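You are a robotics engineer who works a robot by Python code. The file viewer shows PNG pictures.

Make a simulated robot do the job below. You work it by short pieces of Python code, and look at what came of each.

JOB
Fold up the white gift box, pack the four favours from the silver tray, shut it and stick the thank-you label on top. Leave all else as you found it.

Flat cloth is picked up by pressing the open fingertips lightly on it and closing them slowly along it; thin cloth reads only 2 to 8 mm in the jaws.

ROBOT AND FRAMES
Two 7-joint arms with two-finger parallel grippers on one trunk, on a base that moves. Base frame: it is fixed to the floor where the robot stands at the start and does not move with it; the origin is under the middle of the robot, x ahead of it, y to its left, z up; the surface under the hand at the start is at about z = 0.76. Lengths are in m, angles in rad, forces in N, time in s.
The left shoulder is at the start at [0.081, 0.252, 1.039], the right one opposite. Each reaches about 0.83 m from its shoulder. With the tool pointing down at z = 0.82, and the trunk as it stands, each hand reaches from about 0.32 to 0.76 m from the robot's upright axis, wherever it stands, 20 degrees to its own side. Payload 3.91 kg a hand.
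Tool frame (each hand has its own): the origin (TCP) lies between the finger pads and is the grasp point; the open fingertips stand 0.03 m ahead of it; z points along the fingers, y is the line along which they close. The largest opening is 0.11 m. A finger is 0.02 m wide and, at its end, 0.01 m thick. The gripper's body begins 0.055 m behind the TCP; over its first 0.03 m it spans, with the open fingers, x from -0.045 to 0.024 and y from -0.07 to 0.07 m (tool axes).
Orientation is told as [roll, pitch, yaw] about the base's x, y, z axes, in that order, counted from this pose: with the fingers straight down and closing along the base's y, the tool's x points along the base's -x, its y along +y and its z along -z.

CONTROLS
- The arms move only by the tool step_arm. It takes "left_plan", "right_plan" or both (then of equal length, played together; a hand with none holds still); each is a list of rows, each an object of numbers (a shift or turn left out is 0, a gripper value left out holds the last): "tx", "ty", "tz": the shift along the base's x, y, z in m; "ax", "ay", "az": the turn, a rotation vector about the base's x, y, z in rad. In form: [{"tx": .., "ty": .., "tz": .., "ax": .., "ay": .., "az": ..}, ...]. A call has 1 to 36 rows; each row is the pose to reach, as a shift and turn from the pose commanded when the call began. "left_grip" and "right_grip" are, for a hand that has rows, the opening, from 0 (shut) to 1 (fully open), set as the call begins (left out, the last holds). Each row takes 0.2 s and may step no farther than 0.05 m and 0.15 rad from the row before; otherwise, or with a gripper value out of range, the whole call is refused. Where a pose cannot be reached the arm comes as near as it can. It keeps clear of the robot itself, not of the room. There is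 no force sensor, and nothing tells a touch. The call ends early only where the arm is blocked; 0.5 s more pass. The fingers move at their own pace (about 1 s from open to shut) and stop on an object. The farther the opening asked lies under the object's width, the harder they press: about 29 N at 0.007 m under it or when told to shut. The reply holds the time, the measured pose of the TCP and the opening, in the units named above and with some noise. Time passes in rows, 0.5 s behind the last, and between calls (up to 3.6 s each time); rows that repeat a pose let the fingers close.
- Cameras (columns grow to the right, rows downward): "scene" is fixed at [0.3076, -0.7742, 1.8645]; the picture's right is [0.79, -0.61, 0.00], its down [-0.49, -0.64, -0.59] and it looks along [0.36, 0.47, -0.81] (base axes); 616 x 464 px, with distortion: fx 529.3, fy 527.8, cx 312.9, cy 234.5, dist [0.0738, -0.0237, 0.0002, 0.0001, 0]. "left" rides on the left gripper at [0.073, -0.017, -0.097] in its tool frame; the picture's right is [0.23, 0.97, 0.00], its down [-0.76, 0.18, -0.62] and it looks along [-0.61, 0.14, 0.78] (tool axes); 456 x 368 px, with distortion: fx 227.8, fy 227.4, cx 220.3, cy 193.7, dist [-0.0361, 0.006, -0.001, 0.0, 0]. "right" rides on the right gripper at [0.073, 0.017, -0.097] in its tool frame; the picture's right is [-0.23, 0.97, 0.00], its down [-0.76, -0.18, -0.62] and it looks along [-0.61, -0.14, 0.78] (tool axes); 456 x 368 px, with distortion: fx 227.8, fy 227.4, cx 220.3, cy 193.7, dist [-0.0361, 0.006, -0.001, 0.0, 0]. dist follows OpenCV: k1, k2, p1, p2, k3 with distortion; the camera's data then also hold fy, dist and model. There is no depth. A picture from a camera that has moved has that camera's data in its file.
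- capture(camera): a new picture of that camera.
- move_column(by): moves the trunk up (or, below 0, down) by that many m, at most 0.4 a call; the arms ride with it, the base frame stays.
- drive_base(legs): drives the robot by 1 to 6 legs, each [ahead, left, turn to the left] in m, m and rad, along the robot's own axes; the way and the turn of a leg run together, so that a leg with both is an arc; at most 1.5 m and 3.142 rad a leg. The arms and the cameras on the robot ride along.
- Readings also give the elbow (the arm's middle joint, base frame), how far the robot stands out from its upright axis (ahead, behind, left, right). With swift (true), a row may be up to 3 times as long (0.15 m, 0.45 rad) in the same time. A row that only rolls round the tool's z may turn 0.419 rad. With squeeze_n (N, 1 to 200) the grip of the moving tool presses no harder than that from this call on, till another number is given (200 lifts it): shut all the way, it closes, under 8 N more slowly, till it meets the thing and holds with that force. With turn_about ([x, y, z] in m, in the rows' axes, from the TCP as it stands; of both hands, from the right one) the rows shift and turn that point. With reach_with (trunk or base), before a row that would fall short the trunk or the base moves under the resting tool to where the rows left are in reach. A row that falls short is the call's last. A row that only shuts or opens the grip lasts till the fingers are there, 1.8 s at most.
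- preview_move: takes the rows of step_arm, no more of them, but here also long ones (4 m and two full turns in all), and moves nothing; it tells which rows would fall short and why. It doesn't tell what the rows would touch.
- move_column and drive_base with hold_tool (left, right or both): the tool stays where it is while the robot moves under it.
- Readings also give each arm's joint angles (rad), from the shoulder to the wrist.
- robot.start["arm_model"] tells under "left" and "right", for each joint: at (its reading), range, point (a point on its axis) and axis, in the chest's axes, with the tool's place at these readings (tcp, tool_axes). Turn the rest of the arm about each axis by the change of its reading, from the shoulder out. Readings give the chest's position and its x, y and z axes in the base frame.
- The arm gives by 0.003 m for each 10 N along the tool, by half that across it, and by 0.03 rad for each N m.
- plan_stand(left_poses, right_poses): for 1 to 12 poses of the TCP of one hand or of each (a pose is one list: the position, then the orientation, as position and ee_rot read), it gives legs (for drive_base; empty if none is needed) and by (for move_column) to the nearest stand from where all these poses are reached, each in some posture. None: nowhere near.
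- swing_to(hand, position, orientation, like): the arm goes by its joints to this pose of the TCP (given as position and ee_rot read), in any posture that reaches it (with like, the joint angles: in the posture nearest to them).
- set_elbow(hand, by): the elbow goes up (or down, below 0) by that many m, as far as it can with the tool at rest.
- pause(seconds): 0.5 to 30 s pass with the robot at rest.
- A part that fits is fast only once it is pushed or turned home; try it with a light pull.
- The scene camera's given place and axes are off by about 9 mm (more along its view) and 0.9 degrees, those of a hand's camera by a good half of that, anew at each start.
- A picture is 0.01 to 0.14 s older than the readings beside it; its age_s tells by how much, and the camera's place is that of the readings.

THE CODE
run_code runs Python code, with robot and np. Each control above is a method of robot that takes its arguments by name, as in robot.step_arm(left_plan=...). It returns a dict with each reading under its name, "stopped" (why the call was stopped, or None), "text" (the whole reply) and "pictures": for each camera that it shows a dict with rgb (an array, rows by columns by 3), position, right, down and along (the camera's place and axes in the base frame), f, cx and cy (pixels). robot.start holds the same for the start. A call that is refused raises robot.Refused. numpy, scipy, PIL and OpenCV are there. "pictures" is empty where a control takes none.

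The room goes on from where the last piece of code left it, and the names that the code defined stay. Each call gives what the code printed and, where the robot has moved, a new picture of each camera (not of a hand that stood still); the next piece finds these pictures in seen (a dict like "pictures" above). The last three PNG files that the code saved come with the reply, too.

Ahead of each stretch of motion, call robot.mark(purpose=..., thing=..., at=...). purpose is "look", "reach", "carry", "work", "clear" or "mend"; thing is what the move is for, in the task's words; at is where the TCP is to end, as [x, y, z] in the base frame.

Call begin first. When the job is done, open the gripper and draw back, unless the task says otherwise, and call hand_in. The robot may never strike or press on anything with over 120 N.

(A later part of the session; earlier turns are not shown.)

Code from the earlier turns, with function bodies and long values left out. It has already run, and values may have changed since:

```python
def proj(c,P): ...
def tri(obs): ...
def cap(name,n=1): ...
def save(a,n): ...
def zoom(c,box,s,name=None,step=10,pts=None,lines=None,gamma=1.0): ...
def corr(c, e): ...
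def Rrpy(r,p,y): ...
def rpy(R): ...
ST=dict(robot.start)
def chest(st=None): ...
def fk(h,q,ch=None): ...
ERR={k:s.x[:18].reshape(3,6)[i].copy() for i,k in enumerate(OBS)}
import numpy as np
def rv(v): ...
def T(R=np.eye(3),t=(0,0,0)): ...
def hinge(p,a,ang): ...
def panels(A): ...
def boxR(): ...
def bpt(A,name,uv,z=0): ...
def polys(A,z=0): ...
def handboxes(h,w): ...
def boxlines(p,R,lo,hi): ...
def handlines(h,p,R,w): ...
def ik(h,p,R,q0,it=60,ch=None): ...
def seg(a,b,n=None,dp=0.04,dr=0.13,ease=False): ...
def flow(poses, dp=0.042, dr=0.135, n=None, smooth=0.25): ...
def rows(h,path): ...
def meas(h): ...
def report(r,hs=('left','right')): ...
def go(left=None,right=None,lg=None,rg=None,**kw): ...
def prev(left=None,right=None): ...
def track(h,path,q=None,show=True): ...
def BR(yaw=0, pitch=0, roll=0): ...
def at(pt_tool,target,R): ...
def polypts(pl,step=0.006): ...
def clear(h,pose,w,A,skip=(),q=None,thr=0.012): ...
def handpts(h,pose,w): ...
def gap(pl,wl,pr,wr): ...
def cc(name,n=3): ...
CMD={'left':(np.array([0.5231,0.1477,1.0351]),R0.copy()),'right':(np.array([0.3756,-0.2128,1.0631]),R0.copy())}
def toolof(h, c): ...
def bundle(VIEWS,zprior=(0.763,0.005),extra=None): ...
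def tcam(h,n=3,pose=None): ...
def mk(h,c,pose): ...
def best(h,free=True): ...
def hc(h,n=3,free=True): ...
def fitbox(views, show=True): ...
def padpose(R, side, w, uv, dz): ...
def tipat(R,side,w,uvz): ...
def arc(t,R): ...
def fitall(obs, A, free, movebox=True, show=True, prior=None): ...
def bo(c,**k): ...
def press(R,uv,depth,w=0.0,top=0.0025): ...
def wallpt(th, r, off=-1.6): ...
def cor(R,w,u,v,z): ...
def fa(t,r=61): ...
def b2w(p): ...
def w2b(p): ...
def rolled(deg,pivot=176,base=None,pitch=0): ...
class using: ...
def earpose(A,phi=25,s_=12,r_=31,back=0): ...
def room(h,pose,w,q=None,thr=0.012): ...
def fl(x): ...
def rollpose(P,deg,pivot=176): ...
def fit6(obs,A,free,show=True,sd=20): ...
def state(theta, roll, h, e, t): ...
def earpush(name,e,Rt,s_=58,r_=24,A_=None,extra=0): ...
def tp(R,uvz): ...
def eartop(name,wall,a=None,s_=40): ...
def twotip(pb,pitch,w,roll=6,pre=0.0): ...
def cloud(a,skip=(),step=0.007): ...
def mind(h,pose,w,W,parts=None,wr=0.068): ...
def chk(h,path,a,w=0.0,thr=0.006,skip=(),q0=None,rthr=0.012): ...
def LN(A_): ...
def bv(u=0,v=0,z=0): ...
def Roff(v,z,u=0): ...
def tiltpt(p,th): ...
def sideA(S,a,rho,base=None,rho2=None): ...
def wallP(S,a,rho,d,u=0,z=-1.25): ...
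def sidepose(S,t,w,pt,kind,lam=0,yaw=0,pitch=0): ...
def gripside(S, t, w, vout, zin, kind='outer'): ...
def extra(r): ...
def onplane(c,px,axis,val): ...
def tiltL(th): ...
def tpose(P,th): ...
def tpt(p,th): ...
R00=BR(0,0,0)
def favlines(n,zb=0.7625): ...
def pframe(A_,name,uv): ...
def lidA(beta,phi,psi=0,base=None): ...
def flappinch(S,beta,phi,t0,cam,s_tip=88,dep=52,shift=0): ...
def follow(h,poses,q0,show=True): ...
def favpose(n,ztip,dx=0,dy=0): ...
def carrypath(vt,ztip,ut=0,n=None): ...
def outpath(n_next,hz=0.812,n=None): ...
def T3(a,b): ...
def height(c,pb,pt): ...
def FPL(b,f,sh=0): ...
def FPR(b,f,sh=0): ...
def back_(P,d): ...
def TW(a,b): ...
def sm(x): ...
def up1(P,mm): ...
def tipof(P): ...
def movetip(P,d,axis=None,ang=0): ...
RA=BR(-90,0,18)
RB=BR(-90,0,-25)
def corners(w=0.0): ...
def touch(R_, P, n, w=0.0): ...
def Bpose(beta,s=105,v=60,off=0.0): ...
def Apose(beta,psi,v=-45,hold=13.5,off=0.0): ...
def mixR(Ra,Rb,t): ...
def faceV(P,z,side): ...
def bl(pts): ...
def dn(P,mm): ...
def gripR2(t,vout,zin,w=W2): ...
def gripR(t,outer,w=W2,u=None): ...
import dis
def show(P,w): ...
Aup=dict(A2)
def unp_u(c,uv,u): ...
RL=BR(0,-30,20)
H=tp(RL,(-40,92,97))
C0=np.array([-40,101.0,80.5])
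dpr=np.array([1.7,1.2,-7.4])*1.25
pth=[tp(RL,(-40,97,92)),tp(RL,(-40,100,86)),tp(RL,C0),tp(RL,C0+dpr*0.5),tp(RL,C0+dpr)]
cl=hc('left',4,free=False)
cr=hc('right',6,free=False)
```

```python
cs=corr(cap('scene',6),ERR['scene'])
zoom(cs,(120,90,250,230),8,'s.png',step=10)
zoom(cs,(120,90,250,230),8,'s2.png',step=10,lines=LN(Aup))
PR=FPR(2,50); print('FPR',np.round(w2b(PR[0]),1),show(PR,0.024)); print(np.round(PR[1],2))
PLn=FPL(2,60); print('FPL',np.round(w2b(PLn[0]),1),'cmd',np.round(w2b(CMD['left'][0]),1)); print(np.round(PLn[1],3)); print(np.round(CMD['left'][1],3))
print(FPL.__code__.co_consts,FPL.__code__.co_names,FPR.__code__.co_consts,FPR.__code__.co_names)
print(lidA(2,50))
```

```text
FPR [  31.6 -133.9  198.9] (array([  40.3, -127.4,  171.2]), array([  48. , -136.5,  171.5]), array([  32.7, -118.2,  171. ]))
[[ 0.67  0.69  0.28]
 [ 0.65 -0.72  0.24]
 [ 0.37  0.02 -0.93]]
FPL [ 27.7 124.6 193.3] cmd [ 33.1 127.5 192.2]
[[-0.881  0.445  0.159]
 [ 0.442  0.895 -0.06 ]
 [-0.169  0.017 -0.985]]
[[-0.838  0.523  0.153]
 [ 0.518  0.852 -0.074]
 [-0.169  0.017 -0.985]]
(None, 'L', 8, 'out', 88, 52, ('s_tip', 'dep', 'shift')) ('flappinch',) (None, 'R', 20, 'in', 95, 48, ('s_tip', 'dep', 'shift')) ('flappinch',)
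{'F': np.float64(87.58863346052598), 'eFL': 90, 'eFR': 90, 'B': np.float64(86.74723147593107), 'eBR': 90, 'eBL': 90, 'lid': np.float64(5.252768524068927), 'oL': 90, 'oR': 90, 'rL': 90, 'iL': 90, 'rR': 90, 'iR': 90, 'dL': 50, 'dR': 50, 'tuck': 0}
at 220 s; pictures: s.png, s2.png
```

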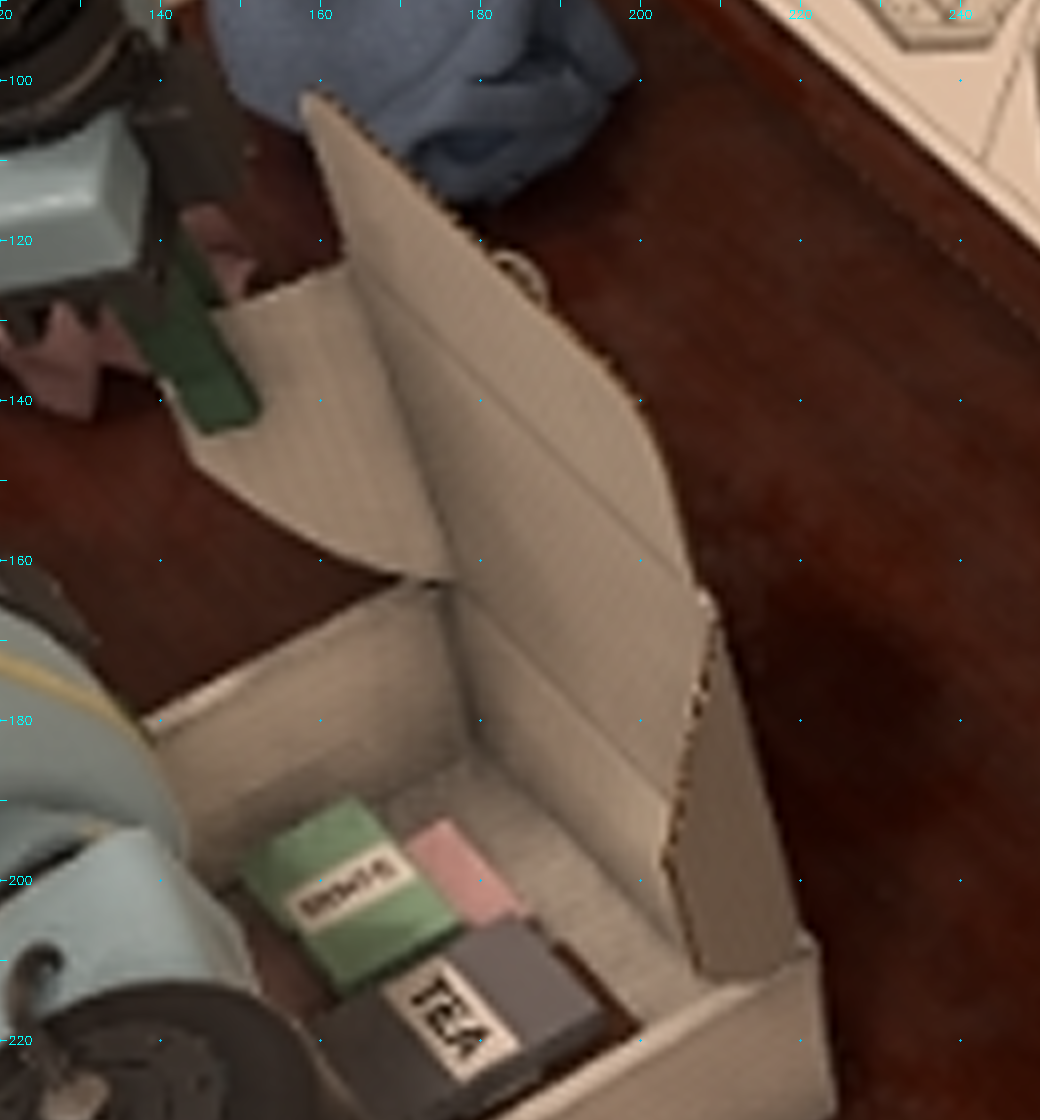

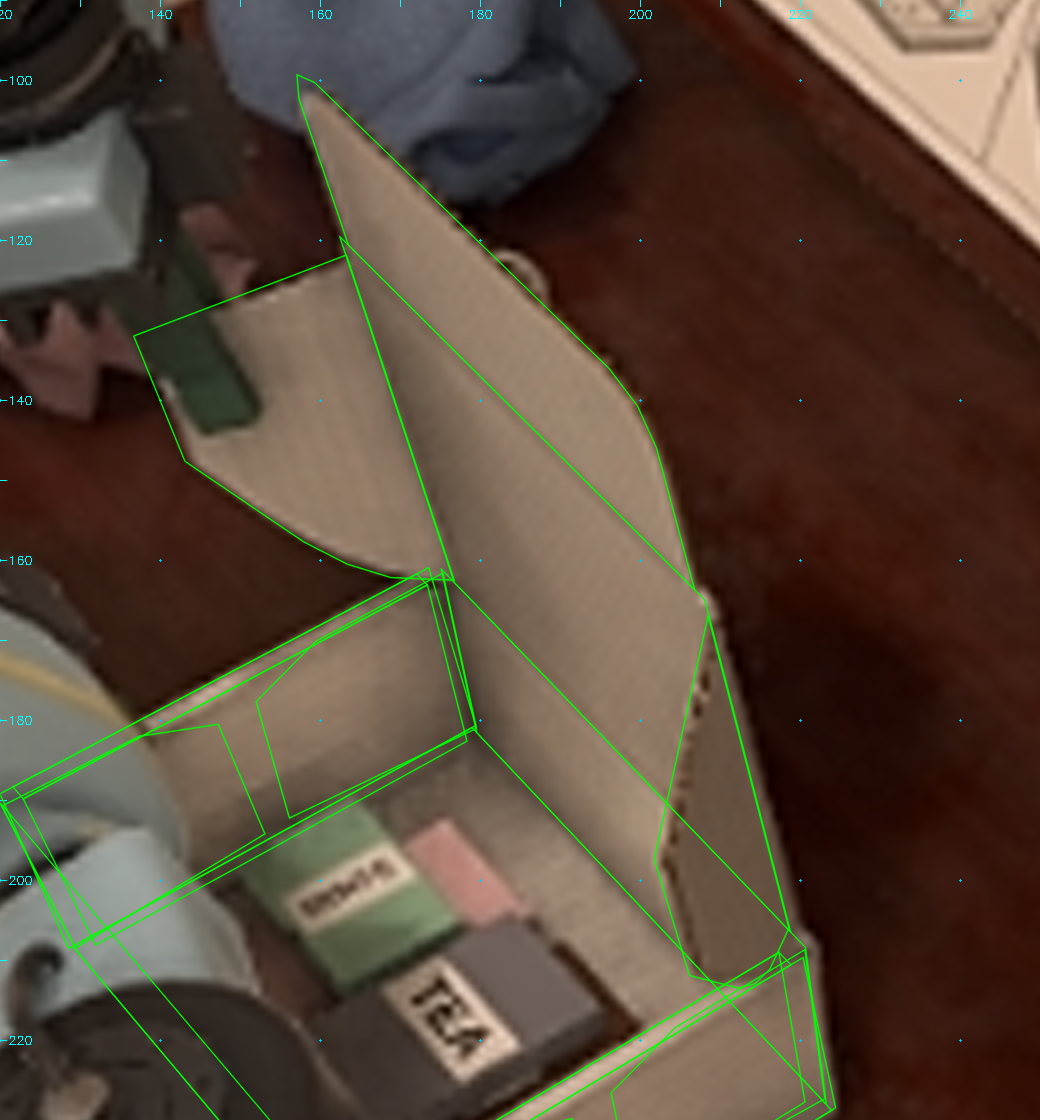

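```python
obs=[(cs,'dR',(272.7,-166.5,0),(203.3,197.0)),(cs,'dR',(219,-165.7,0),(206.8,211.8)),(cs,'dL',(219,165.7,0),(144.0,148.0)),
     (cs,'lid',(305,-97,0),(208.7,164.8)),(cs,'dL',(303,96.5,0),(163.2,122.8)),(cl,'dL',(219,165.7,0),(219.5,122.3)),(cl,'dL',(272.7,166.5,0),(219.3,178))]
A3=fitall(obs,Aup,['lid','dL','dR'],movebox=False)
print(A3['lid']+A3['B']-90)
from scipy.optimize import least_squares
from scipy.spatial.transform import Rotation as Rot
def f(x):
    P=FPL(x[0],x[1],0); 
    return np.r_[(P[0]-CMD['left'][0])*1e3, Rot.from_matrix(P[1]@CMD['left'][1].T).as_rotvec()*100]
s=least_squares(f,[2,58]); print(s.x,np.round(s.fun,1))
P=FPL(*s.x); print('offset in tool axes',np.round(P[1].T@(CMD['left'][0]-P[0])*1e3,1))
```

```text
box [0.5404 0.1207] 3.54 {'lid': np.float64(4.5), 'dL': np.float64(55.4), 'dR': np.float64(47.8)} res [-0.4  0.4  0.4  0.2 -0.9 -1.  -0.6 -0.3 -0.4 -3.   0.9 -1.2 -0.7  0.7]
1.2784418451958004
[ 1.42883736 54.94961656] [-1.6  1.1  1.7  0.2  1.   0.1]
offset in tool axes [-1.7 -0.1  2. ]
at 220 s; pictures: none, as the robot has not moved
```

```python
Aup=dict(A3)
offL=np.array([-1.7,-0.1,2.0])*1e-3
def FPL2(b,f):
    P=FPL(b,f,0); return (P[0]+P[1]@offL,P[1])
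PG=FPR(1.3,48); PRE=back_(PG,0.048)
print(show(PRE,0.024))
R0=CMD['right'][1]; R1=PRE[1]
keys=[CMD['right'],tp(RL,(-42,97,94)),tp(mixR(R0,R1,0.04),(-46,40,108)),tp(mixR(R0,R1,0.35),(-45,-50,150)),tp(mixR(R0,R1,0.8),(-15,-125,212)),PRE]
pth=flow(keys,n=24,smooth=0.15)
q=np.array(ST['right_joint angles'])
for P in pth:
    q,e=ik('right',P[0],P[1],q)
    print(show(P,0)[0],gap(CMD['left'],0.002,P,0.024),np.round(q,2),[ (a,b,float(c)) for a,b,c in clear('right',P,0.024,Aup,q=q,thr=0.015)])
rw=rows('right',pth); 
def steps(rw):
    p=np.array([[0,0,0]]+[[r_['tx'],r_['ty'],r_['tz']] for r_ in rw]); R_=[Rot.identity()]+[Rot.from_rotvec([r_['ax'],r_['ay'],r_['az']]) for r_ in rw]
    return np.round(np.linalg.norm(np.diff(p,axis=0),axis=1).max(),4), round(max((b*a.inv()).magnitude() for a,b in zip(R_[:-1],R_[1:])),3)
print(steps(rw)); print(robot.preview_move(right_plan=rw)['text'][:300])
```

```text
(array([  29.5, -139.5,  216.2]), array([  37.4, -148.4,  216.4]), array([  21.5, -130.7,  216. ]))
[-40.9  96.8  87.6] 35.0 [ 2.27 -0.19 -1.73  1.53 -2.05  1.16 -1.23] [('eFL', 'f+', 12.9), ('oL', 'f+', 9.8), ('rL', 'f+', 9.7), ('rL', 'f-', 14.4), ('iL', 'f+', 12.6), ('iL', 'f-', 14.4)]
[-44.   69.  100.9] 23.3 [ 2.3  -0.11 -1.71  1.64 -2.04  1.19 -1.17] []
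[-45.8  39.5 108.7] 28.9 [ 2.31 -0.02 -1.69  1.73 -2.03  1.22 -1.11] []
[-45.7  24.4 115.3] 38.0 [ 2.31  0.02 -1.67  1.77 -2.02  1.25 -1.02] []
[-45.5  10.7 121.7] 49.1 [ 2.31  0.05 -1.65  1.8  -2.    1.28 -0.93] []
[-45.3  -3.1 128.1] 61.7 [ 2.31  0.09 -1.62  1.82 -1.98  1.31 -0.84] []
[-45.2 -16.8 134.5] 69.4 [ 2.31  0.12 -1.6   1.84 -1.96  1.34 -0.76] []
[-45.1 -30.5 140.9] 77.2 [ 2.31  0.15 -1.58  1.86 -1.94  1.36 -0.67] []
[-45.  -44.1 147.3] 86.3 [ 2.31  0.19 -1.55  1.88 -1.92  1.39 -0.59] []
[-43.1 -54.6 153.7] 92.4 [ 2.3   0.21 -1.53  1.88 -1.89  1.41 -0.51] []
[-39.9 -62.7 160.2] 96.8 [ 2.3   0.23 -1.51  1.87 -1.86  1.43 -0.43] []
[-36.7 -70.8 166.7] 96.2 [ 2.3   0.25 -1.49  1.86 -1.84  1.45 -0.36] []
[-33.6 -78.7 173.2] 96.0 [ 2.3   0.26 -1.47  1.85 -1.81  1.47 -0.28] []
[-30.4 -86.7 179.7] 97.5 [ 2.3   0.28 -1.44  1.84 -1.79  1.48 -0.21] []
[-27.3 -94.6 186.3] 100.4 [ 2.3   0.3  -1.42  1.82 -1.76  1.5  -0.13] []
[ -24.1 -102.4  192.8] 105.4 [ 2.3   0.31 -1.41  1.81 -1.73  1.51 -0.06] []
[ -21.  -110.2  199.4] 115.1 [ 2.31  0.33 -1.39  1.79 -1.71  1.52  0.02] []
[ -17.9 -118.   206. ] 124.2 [ 2.31  0.34 -1.37  1.77 -1.68  1.54  0.09] []
[ -13.5 -125.   211.6] 132.1 [ 2.31  0.36 -1.35  1.75 -1.66  1.55  0.16] []
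[  -3.6 -128.8  213. ] 138.1 [ 2.3   0.36 -1.35  1.71 -1.65  1.54  0.23] []
[   6.8 -132.2  214. ] 148.0 [ 2.29  0.35 -1.34  1.66 -1.64  1.54  0.29] []
[  17.3 -135.6  215. ] 157.4 [ 2.29  0.35 -1.33  1.61 -1.63  1.54  0.35] []
[  25.8 -138.3  215.9] 153.7 [ 2.28  0.35 -1.33  1.57 -1.62  1.54  0.4 ] []
[  29.5 -139.5  216.2] 152.7 [ 2.28  0.35 -1.32  1.55 -1.62  1.54  0.42] []
(np.float64(0.0311), 0.111)
every row is in reach
at 220 s; pictures: scene
```

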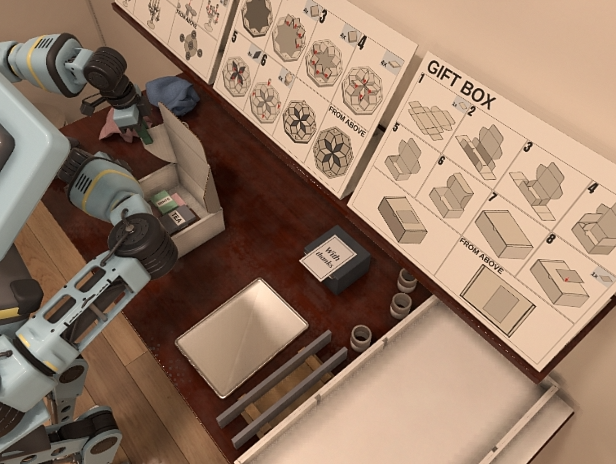

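```python
P1=tp(RL,(-40.5,99.5,89))
keys=[P1,tp(RL,(-45,75,98)),tp(mixR(R0,R1,0.04),(-46,35,108)),tp(mixR(R0,R1,0.35),(-45,-50,150)),tp(mixR(R0,R1,0.8),(-15,-125,212)),PRE]
pth=[P1]+flow(keys,n=20,smooth=0.15)
print(steps(rows('right',pth)),min(gap(CMD['left'],0.002,P,0.0) for P in pth))
robot.mark(purpose='reach',thing='right dust flap of the lid',at=[float(x) for x in PRE[0]])
r=go(right=pth)
cs=corr(cap('scene',4),ERR['scene'])
cl=hc('left',4,free=False); cr=hc('right',4,free=True)
zoom(cs,(110,90,270,270),6,'s.png',lines=LN(Aup))
zoom(cr,(0,0,456,368),2.5,'r.png',lines=LN(Aup))
```

```text
(np.float64(0.0392), 0.132) 28.3
left t 225.1 pos [0.565  0.2517 0.9563] err mm [-0.7  0.7  0.7] rot err deg [  2.1 -35.7   1.2] w 0.0023 q [2.431, 0.838, -1.667, 1.705, 1.702, -1.499, 0.314]
right t 225.1 pos [ 0.5702 -0.0254  1.0071] err mm [-0.7 -0.2 -0.7] rot err deg [-33.5   7.3  -9.6] w 0.0 q [2.283, 0.353, -1.33, 1.56, -1.613, 1.531, 0.424]
["right joints allow a turn about the tool's z of: [2.618, -3.316]"]
at 225 s; pictures: scene, right, s.png, r.png
```

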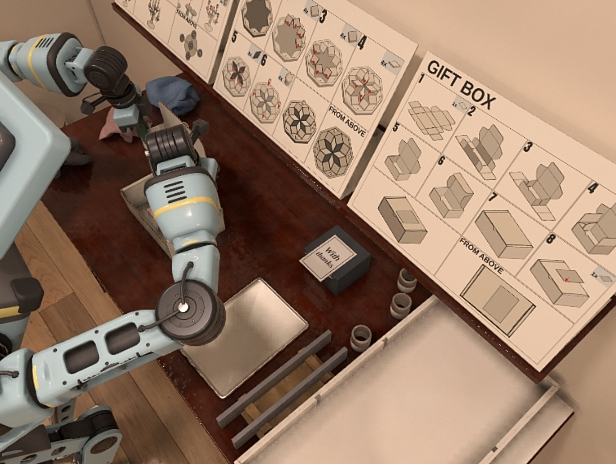

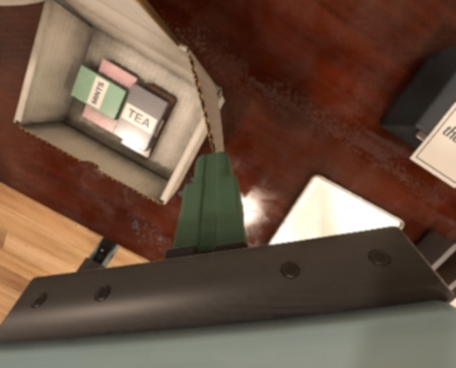

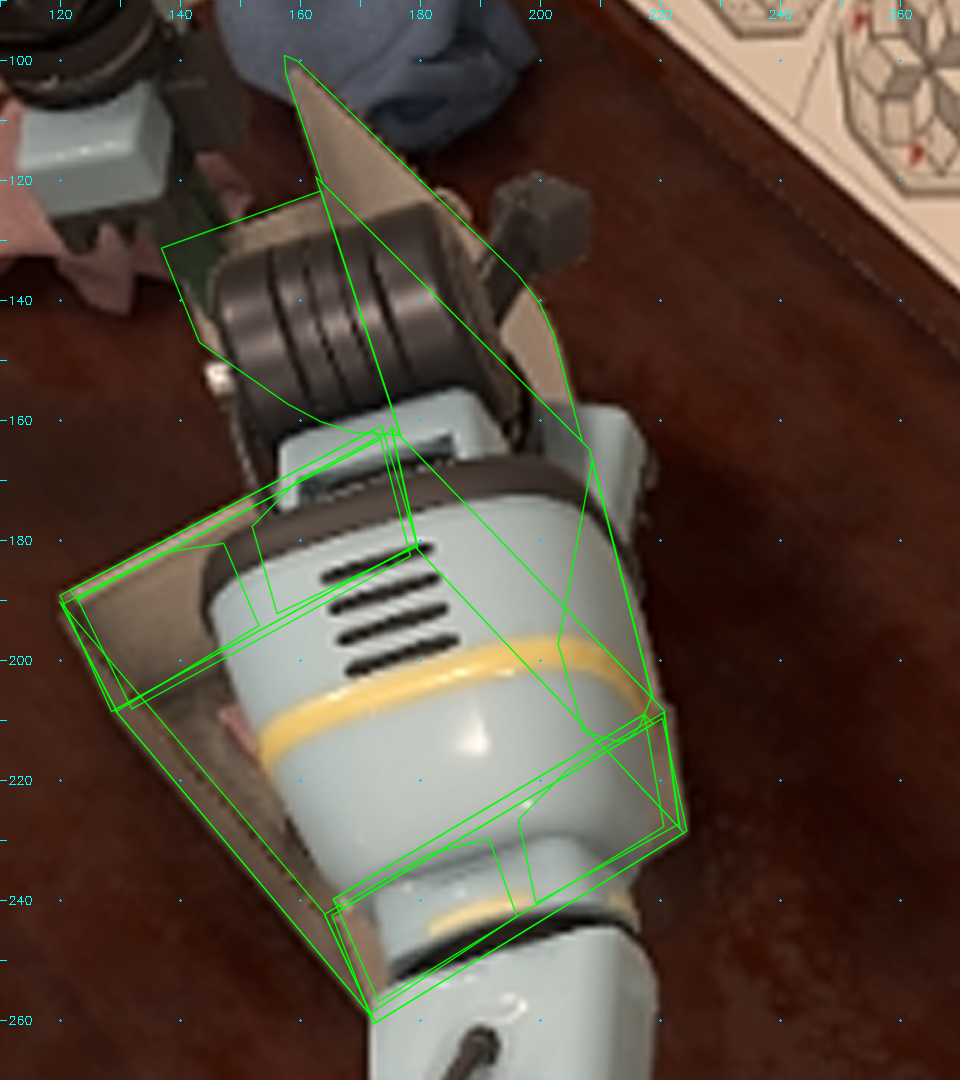

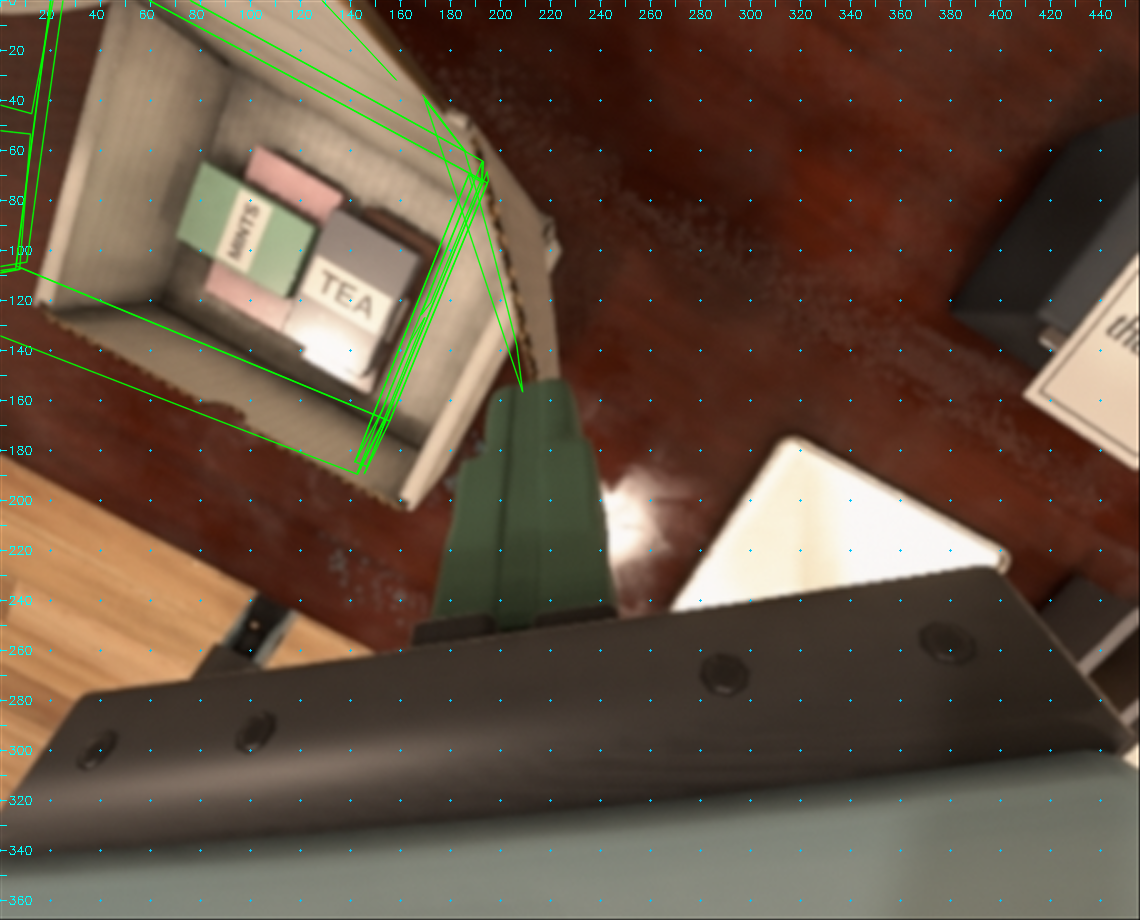

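```python
R0=np.array([[-1.,0,0],[0,1,0],[0,0,-1]])
print(R00)
import types
mine=set('G0 P0 P1 P2 path r cs cl cr A2 A3 K q PP PD PU a b c H RL C0 dpr PR PLn f s P PG PRE R0 R1 keys pth rw e t obs obs2 n uv p nm pt z k q0 qL out roll pit yaw u R_ offL steps show unp_u time dis inspect ex pts'.split())
def names(co):
    s_=set()
    for ins in dis.get_instructions(co):
        if ins.opname=='LOAD_GLOBAL': s_.add(ins.argval)
    for c_ in co.co_consts:
        if isinstance(c_,types.CodeType): s_|=names(c_)
    return s_
for n_,v_ in list(globals().items()):
    if isinstance(v_,types.FunctionType) and v_.__globals__ is globals():
        hit=names(v_.__code__)&mine
        if hit: print(n_,hit)
print(show(meas('right'),0),np.round(Rot.from_matrix(meas('right')[1]@CMD['right'][1].T).as_rotvec(degrees=True),2))
```

```text
[[-0.99951172  0.03124611  0.        ]
 [ 0.03124611  0.99951172  0.        ]
 [ 0.          0.         -1.        ]]
names {'dis'}
Rrpy {'R0'}
rpy {'R0'}
BR {'R0'}
bundle {'C0'}
fa {'R1'}
FPL2 {'offL'}
(array([  28.7, -139.7,  215.5]), array([  28.7, -139.7,  215.5]), array([  28.7, -139.7,  215.5])) [ 0.09  0.08 -0.23]
at 225 s; pictures: none, as the robot has not moved
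```

```python
print(np.abs(BR(0,-30,20)-RL).max())
cl=hc('left',4,free=False); cr=hc('right',6,free=True)
zoom(cr,(0,0,270,220),4.4,'r.png',lines=LN(Aup))
zoom(cr,(0,0,270,220),4.4,'r2.png')
```

```text
0.0
at 225 s; pictures: r.png, r2.png
```

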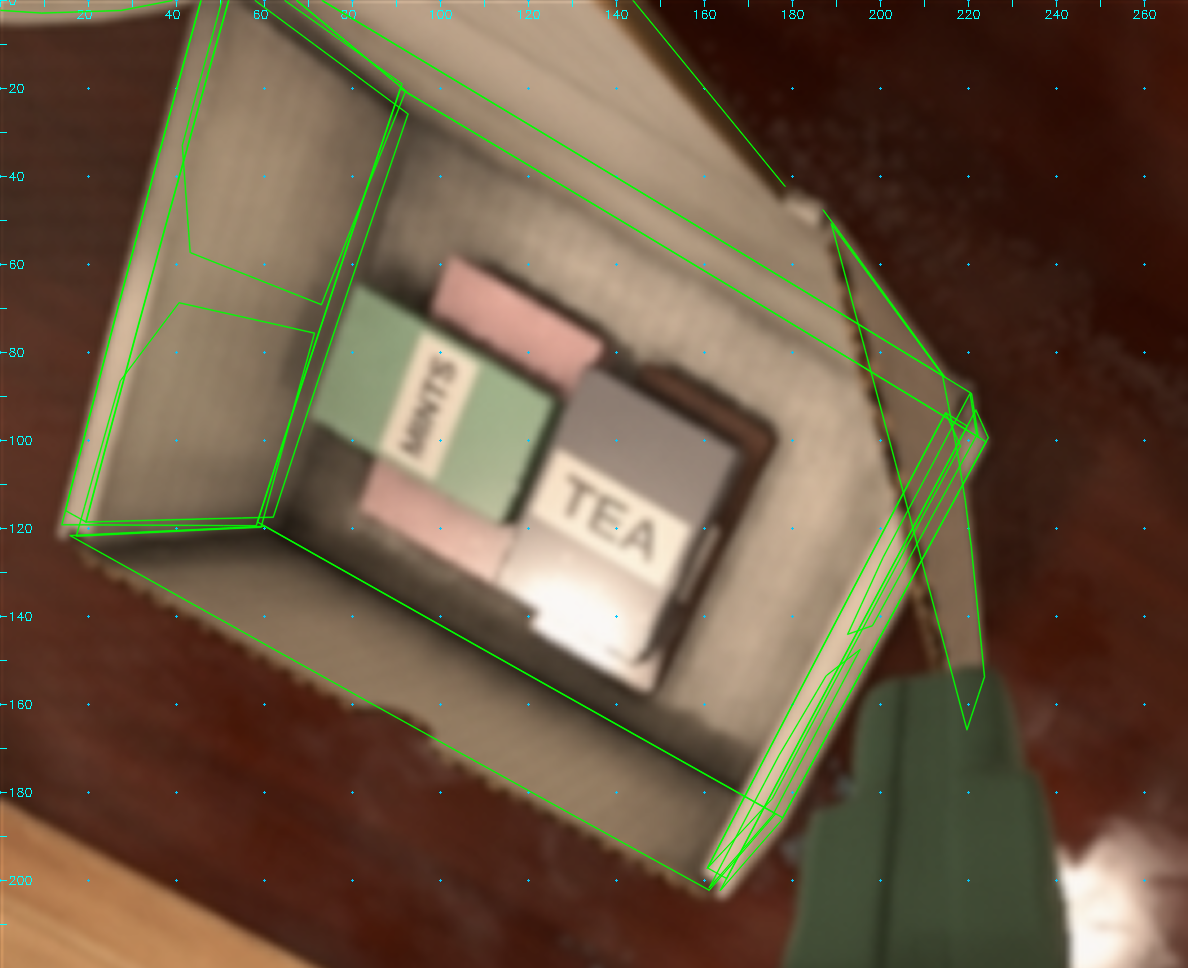

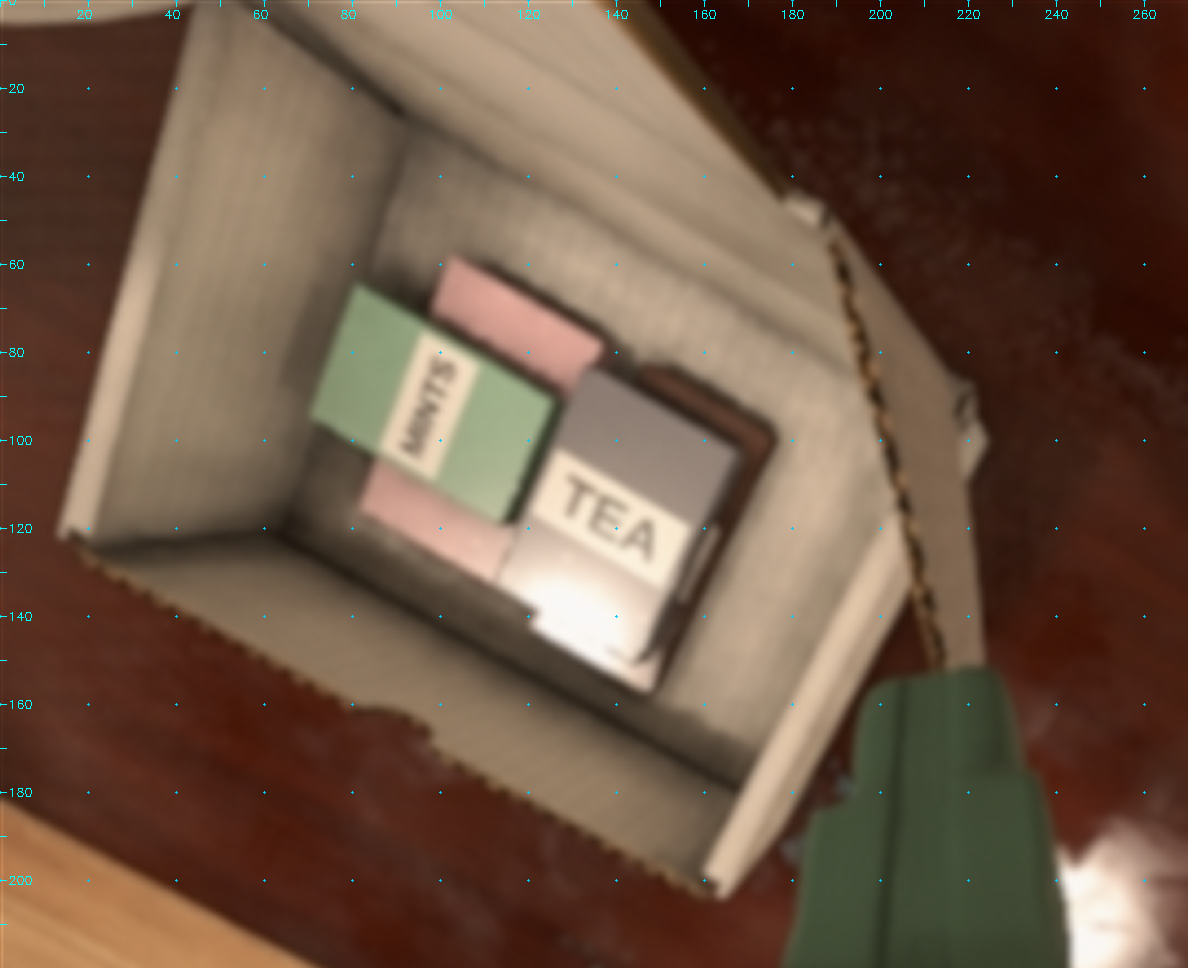

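```python
Aup['dR']=48.7
PG=FPR(1.3,48.7)
pth=[back_(PG,d) for d in (0.046,0.041,0.031,0.018,0.006,0.0)]
robot.mark(purpose='reach',thing='right dust flap of the lid',at=[float(x) for x in PG[0]])
r=go(right=pth,rg=0.024/0.11)
cr=hc('right',4,free=True)
zoom(cr,(100,0,330,260),4,'r.png',lines=LN(Aup))
# swing plan
def swingkeys(bend=48,ph=95):
    ks=[(1.35,0.0),(1.8,0.35),(2.6,0.7),(4.5,0.95),(9,1.0),(20,1.0),(35,1.0),(bend,1.0)]
    return ks
from scipy.interpolate import PchipInterpolator
tt=np.array([0,0.14,0.28,0.40,0.52,0.68,0.85,1.0])
ks=np.array(swingkeys())
N=17
ts=np.linspace(0,1,N+1)[1:]; ts=np.interp(ts,[0,0.06,0.88,0.94,1],[0,0.035,0.92,0.975,1])
bb=PchipInterpolator(tt,ks[:,0])(ts); ff=PchipInterpolator(tt,ks[:,1])(ts)
pl=[FPL2(b_,55+(95-55)*f_) for b_,f_ in zip(bb,ff)]; pr=[FPR(b_,48.7+(95-48.7)*f_) for b_,f_ in zip(bb,ff)]
print(np.round(bb,1),np.round(ff,2))
print(steps(rows('left',pl)),steps(rows('right',pr)))
print(robot.preview_move(left_plan=rows('left',pl),right_plan=rows('right',pr))['text'][:600])
```

```text
left t 226.7 pos [0.565  0.2517 0.9562] err mm [-0.7  0.7  0.6] rot err deg [-0.1 -0.2  0. ] w 0.0023 q [2.429, 0.838, -1.667, 1.705, 1.702, -1.499, 0.314]
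right t 226.7 pos [ 0.584  -0.0136  0.9624] err mm [ 1.1 -0.7 -0.6] rot err deg [-0.   0.1 -0. ] w 0.0241 q [2.231, 0.328, -1.396, 1.539, -1.667, 1.447, 0.431]
["right joints allow a turn about the tool's z of: [2.618, -3.316]"]
[ 1.4  1.6  1.9  2.2  2.7  3.5  4.9  7.1 10.1 14.3 19.1 24.3 30.1 35.8
 41.3 45.9 48. ] [0.09 0.24 0.4  0.57 0.72 0.87 0.96 0.99 1.   1.   1.   1.   1.   1.
 1.   1.   1.  ]
(np.float64(0.0129), 0.114) (np.float64(0.0138), 0.132)
every row is in reach
at 227 s; pictures: scene, right, r.png
```

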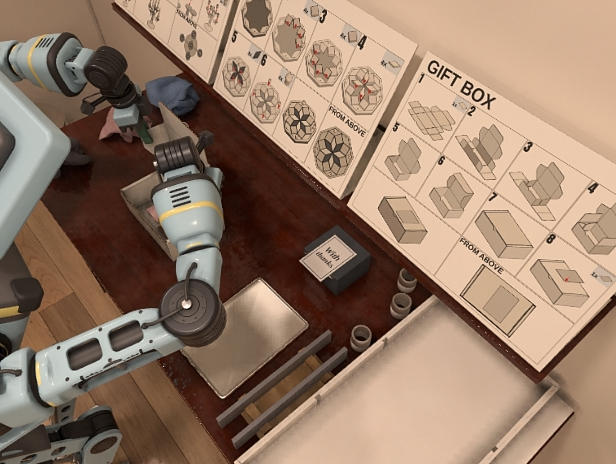

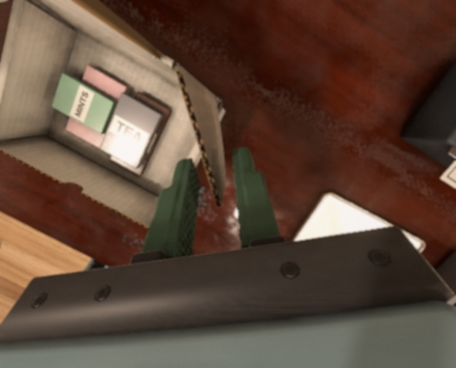

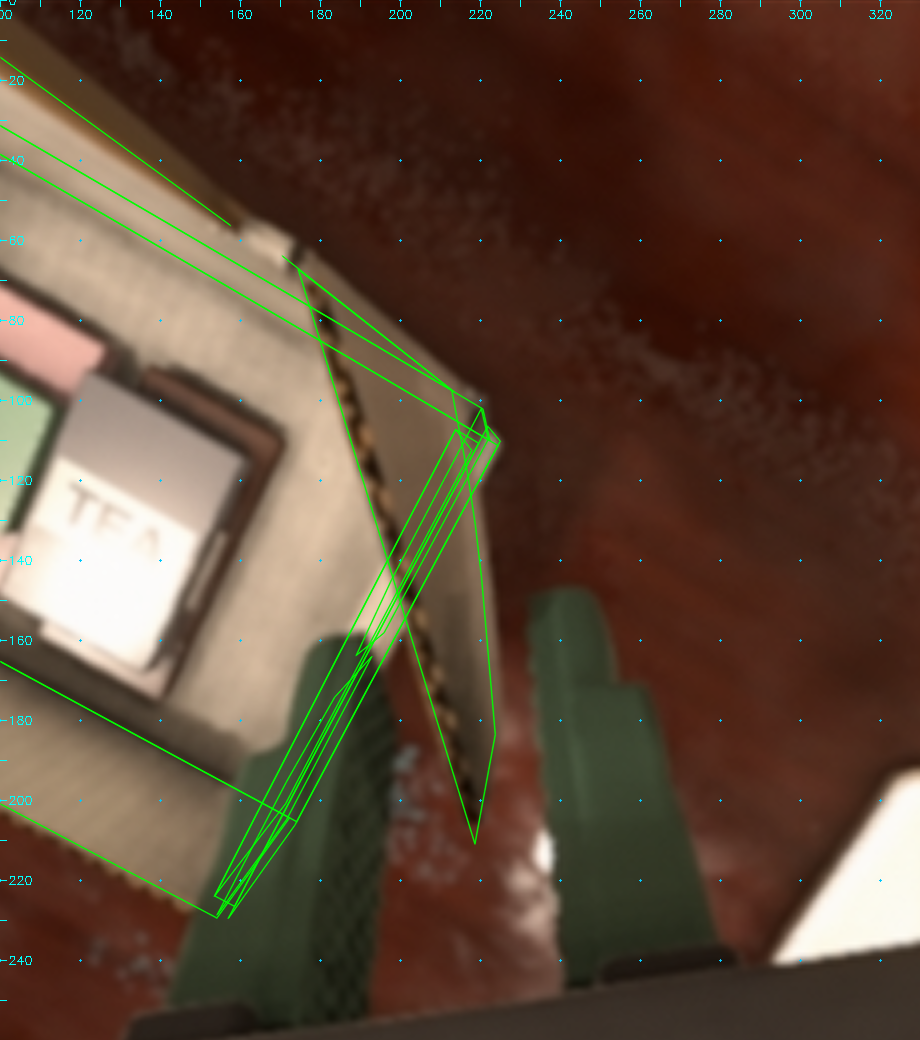

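```python
qL=np.array(ST['left_joint angles']); qR=np.array(ST['right_joint angles'])
for b_,f_,a_,c_ in list(zip(bb,ff,pl,pr))[::2]:
    A_=lidA(b_,95); A_['dL']=55+40*f_; A_['dR']=48.7+46.3*f_
    qL,e1=ik('left',a_[0],a_[1],qL); qR,e2=ik('right',c_[0],c_[1],qR)
    print(round(b_,1),gap(a_,0.002,c_,0.002),np.round(qL,2),'%.4f'%e1,np.round(qR,2),'%.4f'%e2)
    print('    L',[(x,y,float(z)) for x,y,z in clear('left',a_,0.002,A_,skip=('dL',),q=qL,thr=0.010)],' R',[(x,y,float(z)) for x,y,z in clear('right',c_,0.002,A_,skip=('dR',),q=qR,thr=0.010)])
print(show(pl[-1],0),np.round(pl[-1][1],2)); print(show(pr[-1],0),np.round(pr[-1][1],2))
for b_,p_ in [(48,0),(49,15),(50,35),(52,60),(55,85),(58,98),(60,104),(62,103.5),(66,103)]:
    A_=lidA(b_,90,p_)
    print(b_,p_,'A tip',show(Apose(b_,p_),0)[0],'B tip',show(Bpose(b_),0)[0],'crease',np.round(w2b(bpt(A_,'tuck',(305,0))),1),'edge',np.round(w2b(bpt(A_,'tuck',(378,0))),1),gap(Bpose(b_),0,Apose(b_,p_),0))
print(np.round(RA,2),np.round(RB,2),np.round(BR(-90,0,18),2))
```

```text
1.4 126.6 [ 2.43  0.82 -1.67  1.71  1.7  -1.51  0.39] 0.0000 [ 2.24  0.32 -1.41  1.56 -1.69  1.45  0.53] 0.0000
    L []  R []
1.9 98.2 [ 2.45  0.81 -1.69  1.75  1.68 -1.5   0.67] 0.0000 [ 2.26  0.28 -1.44  1.59 -1.76  1.49  0.86] 0.0000
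    L []  R []
2.7 69.1 [ 2.46  0.78 -1.7   1.77  1.65 -1.5   0.94] 0.0000 [ 2.28  0.21 -1.47  1.58 -1.81  1.55  1.16] 0.0000
    L []  R []
4.9 44.7 [ 2.47  0.76 -1.72  1.82  1.61 -1.49  1.17] 0.0000 [ 2.29  0.15 -1.49  1.58 -1.86  1.6   1.41] 0.0000
    L []  R []
10.1 39.3 [ 2.48  0.8  -1.74  1.93  1.51 -1.45  1.29] 0.0000 [ 2.3   0.17 -1.52  1.68 -1.95  1.59  1.53] 0.0000
    L []  R []
19.1 39.3 [ 2.48  0.85 -1.77  2.11  1.31 -1.39  1.44] 0.0001 [ 2.29  0.18 -1.6   1.85 -2.12  1.59  1.7 ] 0.0000
    L []  R []
30.1 39.3 [ 2.44  0.89 -1.84  2.3   1.01 -1.38  1.64] 0.0000 [ 2.28  0.17 -1.71  1.99 -2.35  1.63  1.88] 0.0000
    L []  R []
41.3 39.3 [ 2.37  0.9  -1.93  2.43  0.65 -1.44  1.82] 0.0000 [ 2.25  0.13 -1.85  2.07 -2.6   1.72  2.05] 0.0000
    L []  R []
48.0 39.3 [ 2.3   0.89 -1.99  2.47  0.41 -1.5   1.91] 0.0000 [ 2.23  0.09 -1.94  2.09 -2.75  1.78  2.13] 0.0000
    L []  R []
(array([-17.2,  92. ,  98.2]), array([-17.2,  92. ,  98.2]), array([-17.2,  92. ,  98.2])) [[-0.55 -0.12  0.83]
 [-0.12  0.99  0.06]
 [-0.83 -0.06 -0.56]]
(array([-22.3, -92.3, 105.5]), array([-22.3, -92.3, 105.5]), array([-22.3, -92.3, 105.5])) [[ 0.38  0.    0.93]
 [-0.06 -1.    0.03]
 [ 0.92 -0.06 -0.38]]
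48 0 A tip [-80.6 -34.7 231. ] B tip [ 12.1  50.1 152.9] crease [-32.2   0.  178.7] edge [-86.4  -0.  227.6] 66.6
49 15 A tip [-94.  -34.7 212.4] B tip [ 10.9  50.1 151.5] crease [-34.1   0.  176.6] edge [-99.7  -0.  208.6] 70.5
50 35 A tip [-103.3  -34.7  184.8] B tip [  9.7  50.1 150.1] crease [-35.9   0.  174.2] edge [-108.6    0.   180.6] 62.9
52 60 A tip [-103.1  -34.7  151.8] B tip [  7.3  50.1 147.3] crease [-39.1  -0.  169.7] edge [-106.8    0.   142.3] 47.8
55 85 A tip [-91.3 -34.7 121.8] B tip [  4.   50.1 142.9] crease [-43.5  -0.  162.9] edge [-90.5   0.  107. ] 35.1
58 98 A tip [-81.7 -34.7 106.1] B tip [  0.9  50.1 138.4] crease [-47.6  -0.  156.2] edge [-77.3  -0.   89.5] 29.4
60 104 A tip [-76.6 -34.7  98.5] B tip [ -1.   50.1 135.2] crease [-50.2   0.  151.7] edge [-70.3  -0.   81.5] 26.6
62 103.5 A tip [-77.7 -34.7  93.5] B tip [ -2.9  50.1 132.1] crease [-52.7   0.  147.1] edge [-71.   -0.   76.4] 25.8
66 103 A tip [-78.7 -34.7  83.2] B tip [ -6.2  50.1 125.5] crease [-57.3  -0.  137.6] edge [-71.2  -0.   65.9] 24.4
[[ 0.03  1.    0.01]
 [ 0.95 -0.03  0.31]
 [ 0.31  0.   -0.95]] [[ 0.03  1.   -0.01]
 [ 0.91 -0.03 -0.42]
 [-0.42 -0.   -0.91]] [[-0.06  1.   -0.02]
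 [ 0.95  0.06  0.31]
 [ 0.31  0.   -0.95]]
at 227 s; pictures: none, as the robot has not moved
```

```python
RA=BR(-90,0,18); RB=BR(-90,0,-25)
robot.mark(purpose='work',thing='lid of the gift box with its dust flaps',at=[float(x) for x in pr[-1][0]])
r=go(right=[CMD['right']],rg=0.0)
print(ST['right_gripper_width'])
assert 0.001<ST['right_gripper_width']<0.005
r=go(left=pl,right=pr)
cs=corr(cap('scene',4),ERR['scene'])
cl=hc('left',4,free=False); cr=hc('right',4,free=False)
A48=lidA(48,95)
zoom(cs,(90,110,260,280),6,'s.png',lines=LN(A48))
zoom(cl,(0,0,456,368),2.5,'l.png',lines=LN(A48))
zoom(cr,(0,0,456,368),2.5,'r.png',lines=LN(A48))
```

```text
left t 227.2 pos [0.565  0.2517 0.9562] err mm [-0.7  0.7  0.6] rot err deg [-0.1 -0.2  0. ] w 0.0023 q [2.429, 0.838, -1.667, 1.705, 1.702, -1.499, 0.314]
right t 227.2 pos [ 0.5842 -0.0136  0.9625] err mm [ 1.3 -0.7 -0.5] rot err deg [-0.   0.1 -0. ] w 0.0023 q [2.231, 0.328, -1.396, 1.539, -1.669, 1.447, 0.433]
["right joints allow a turn about the tool's z of: [2.618, -3.316]"]
0.0023
left t 231.0 pos [0.493  0.2106 0.8788] err mm [0.4 0.3 1.2] rot err deg [0.  0.4 0.1] w 0.0023 q [2.279, 0.904, -1.951, 2.471, 0.429, -1.501, 1.887]
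right t 231.0 pos [0.4947 0.026  0.8789] err mm [-1.2  0.4 -0.6] rot err deg [-0.1  0.3  0.3] w 0.0022 q [2.346, 0.04, -2.028, 2.089, -2.649, 1.721, 2.248]
["left joints allow a turn about the tool's z of: [5.411, -2.967]", "right joints allow a turn about the tool's z of: [1.047, -1.222]"]
at 231 s; pictures: scene, right, left, s.png, l.png, r.png
```

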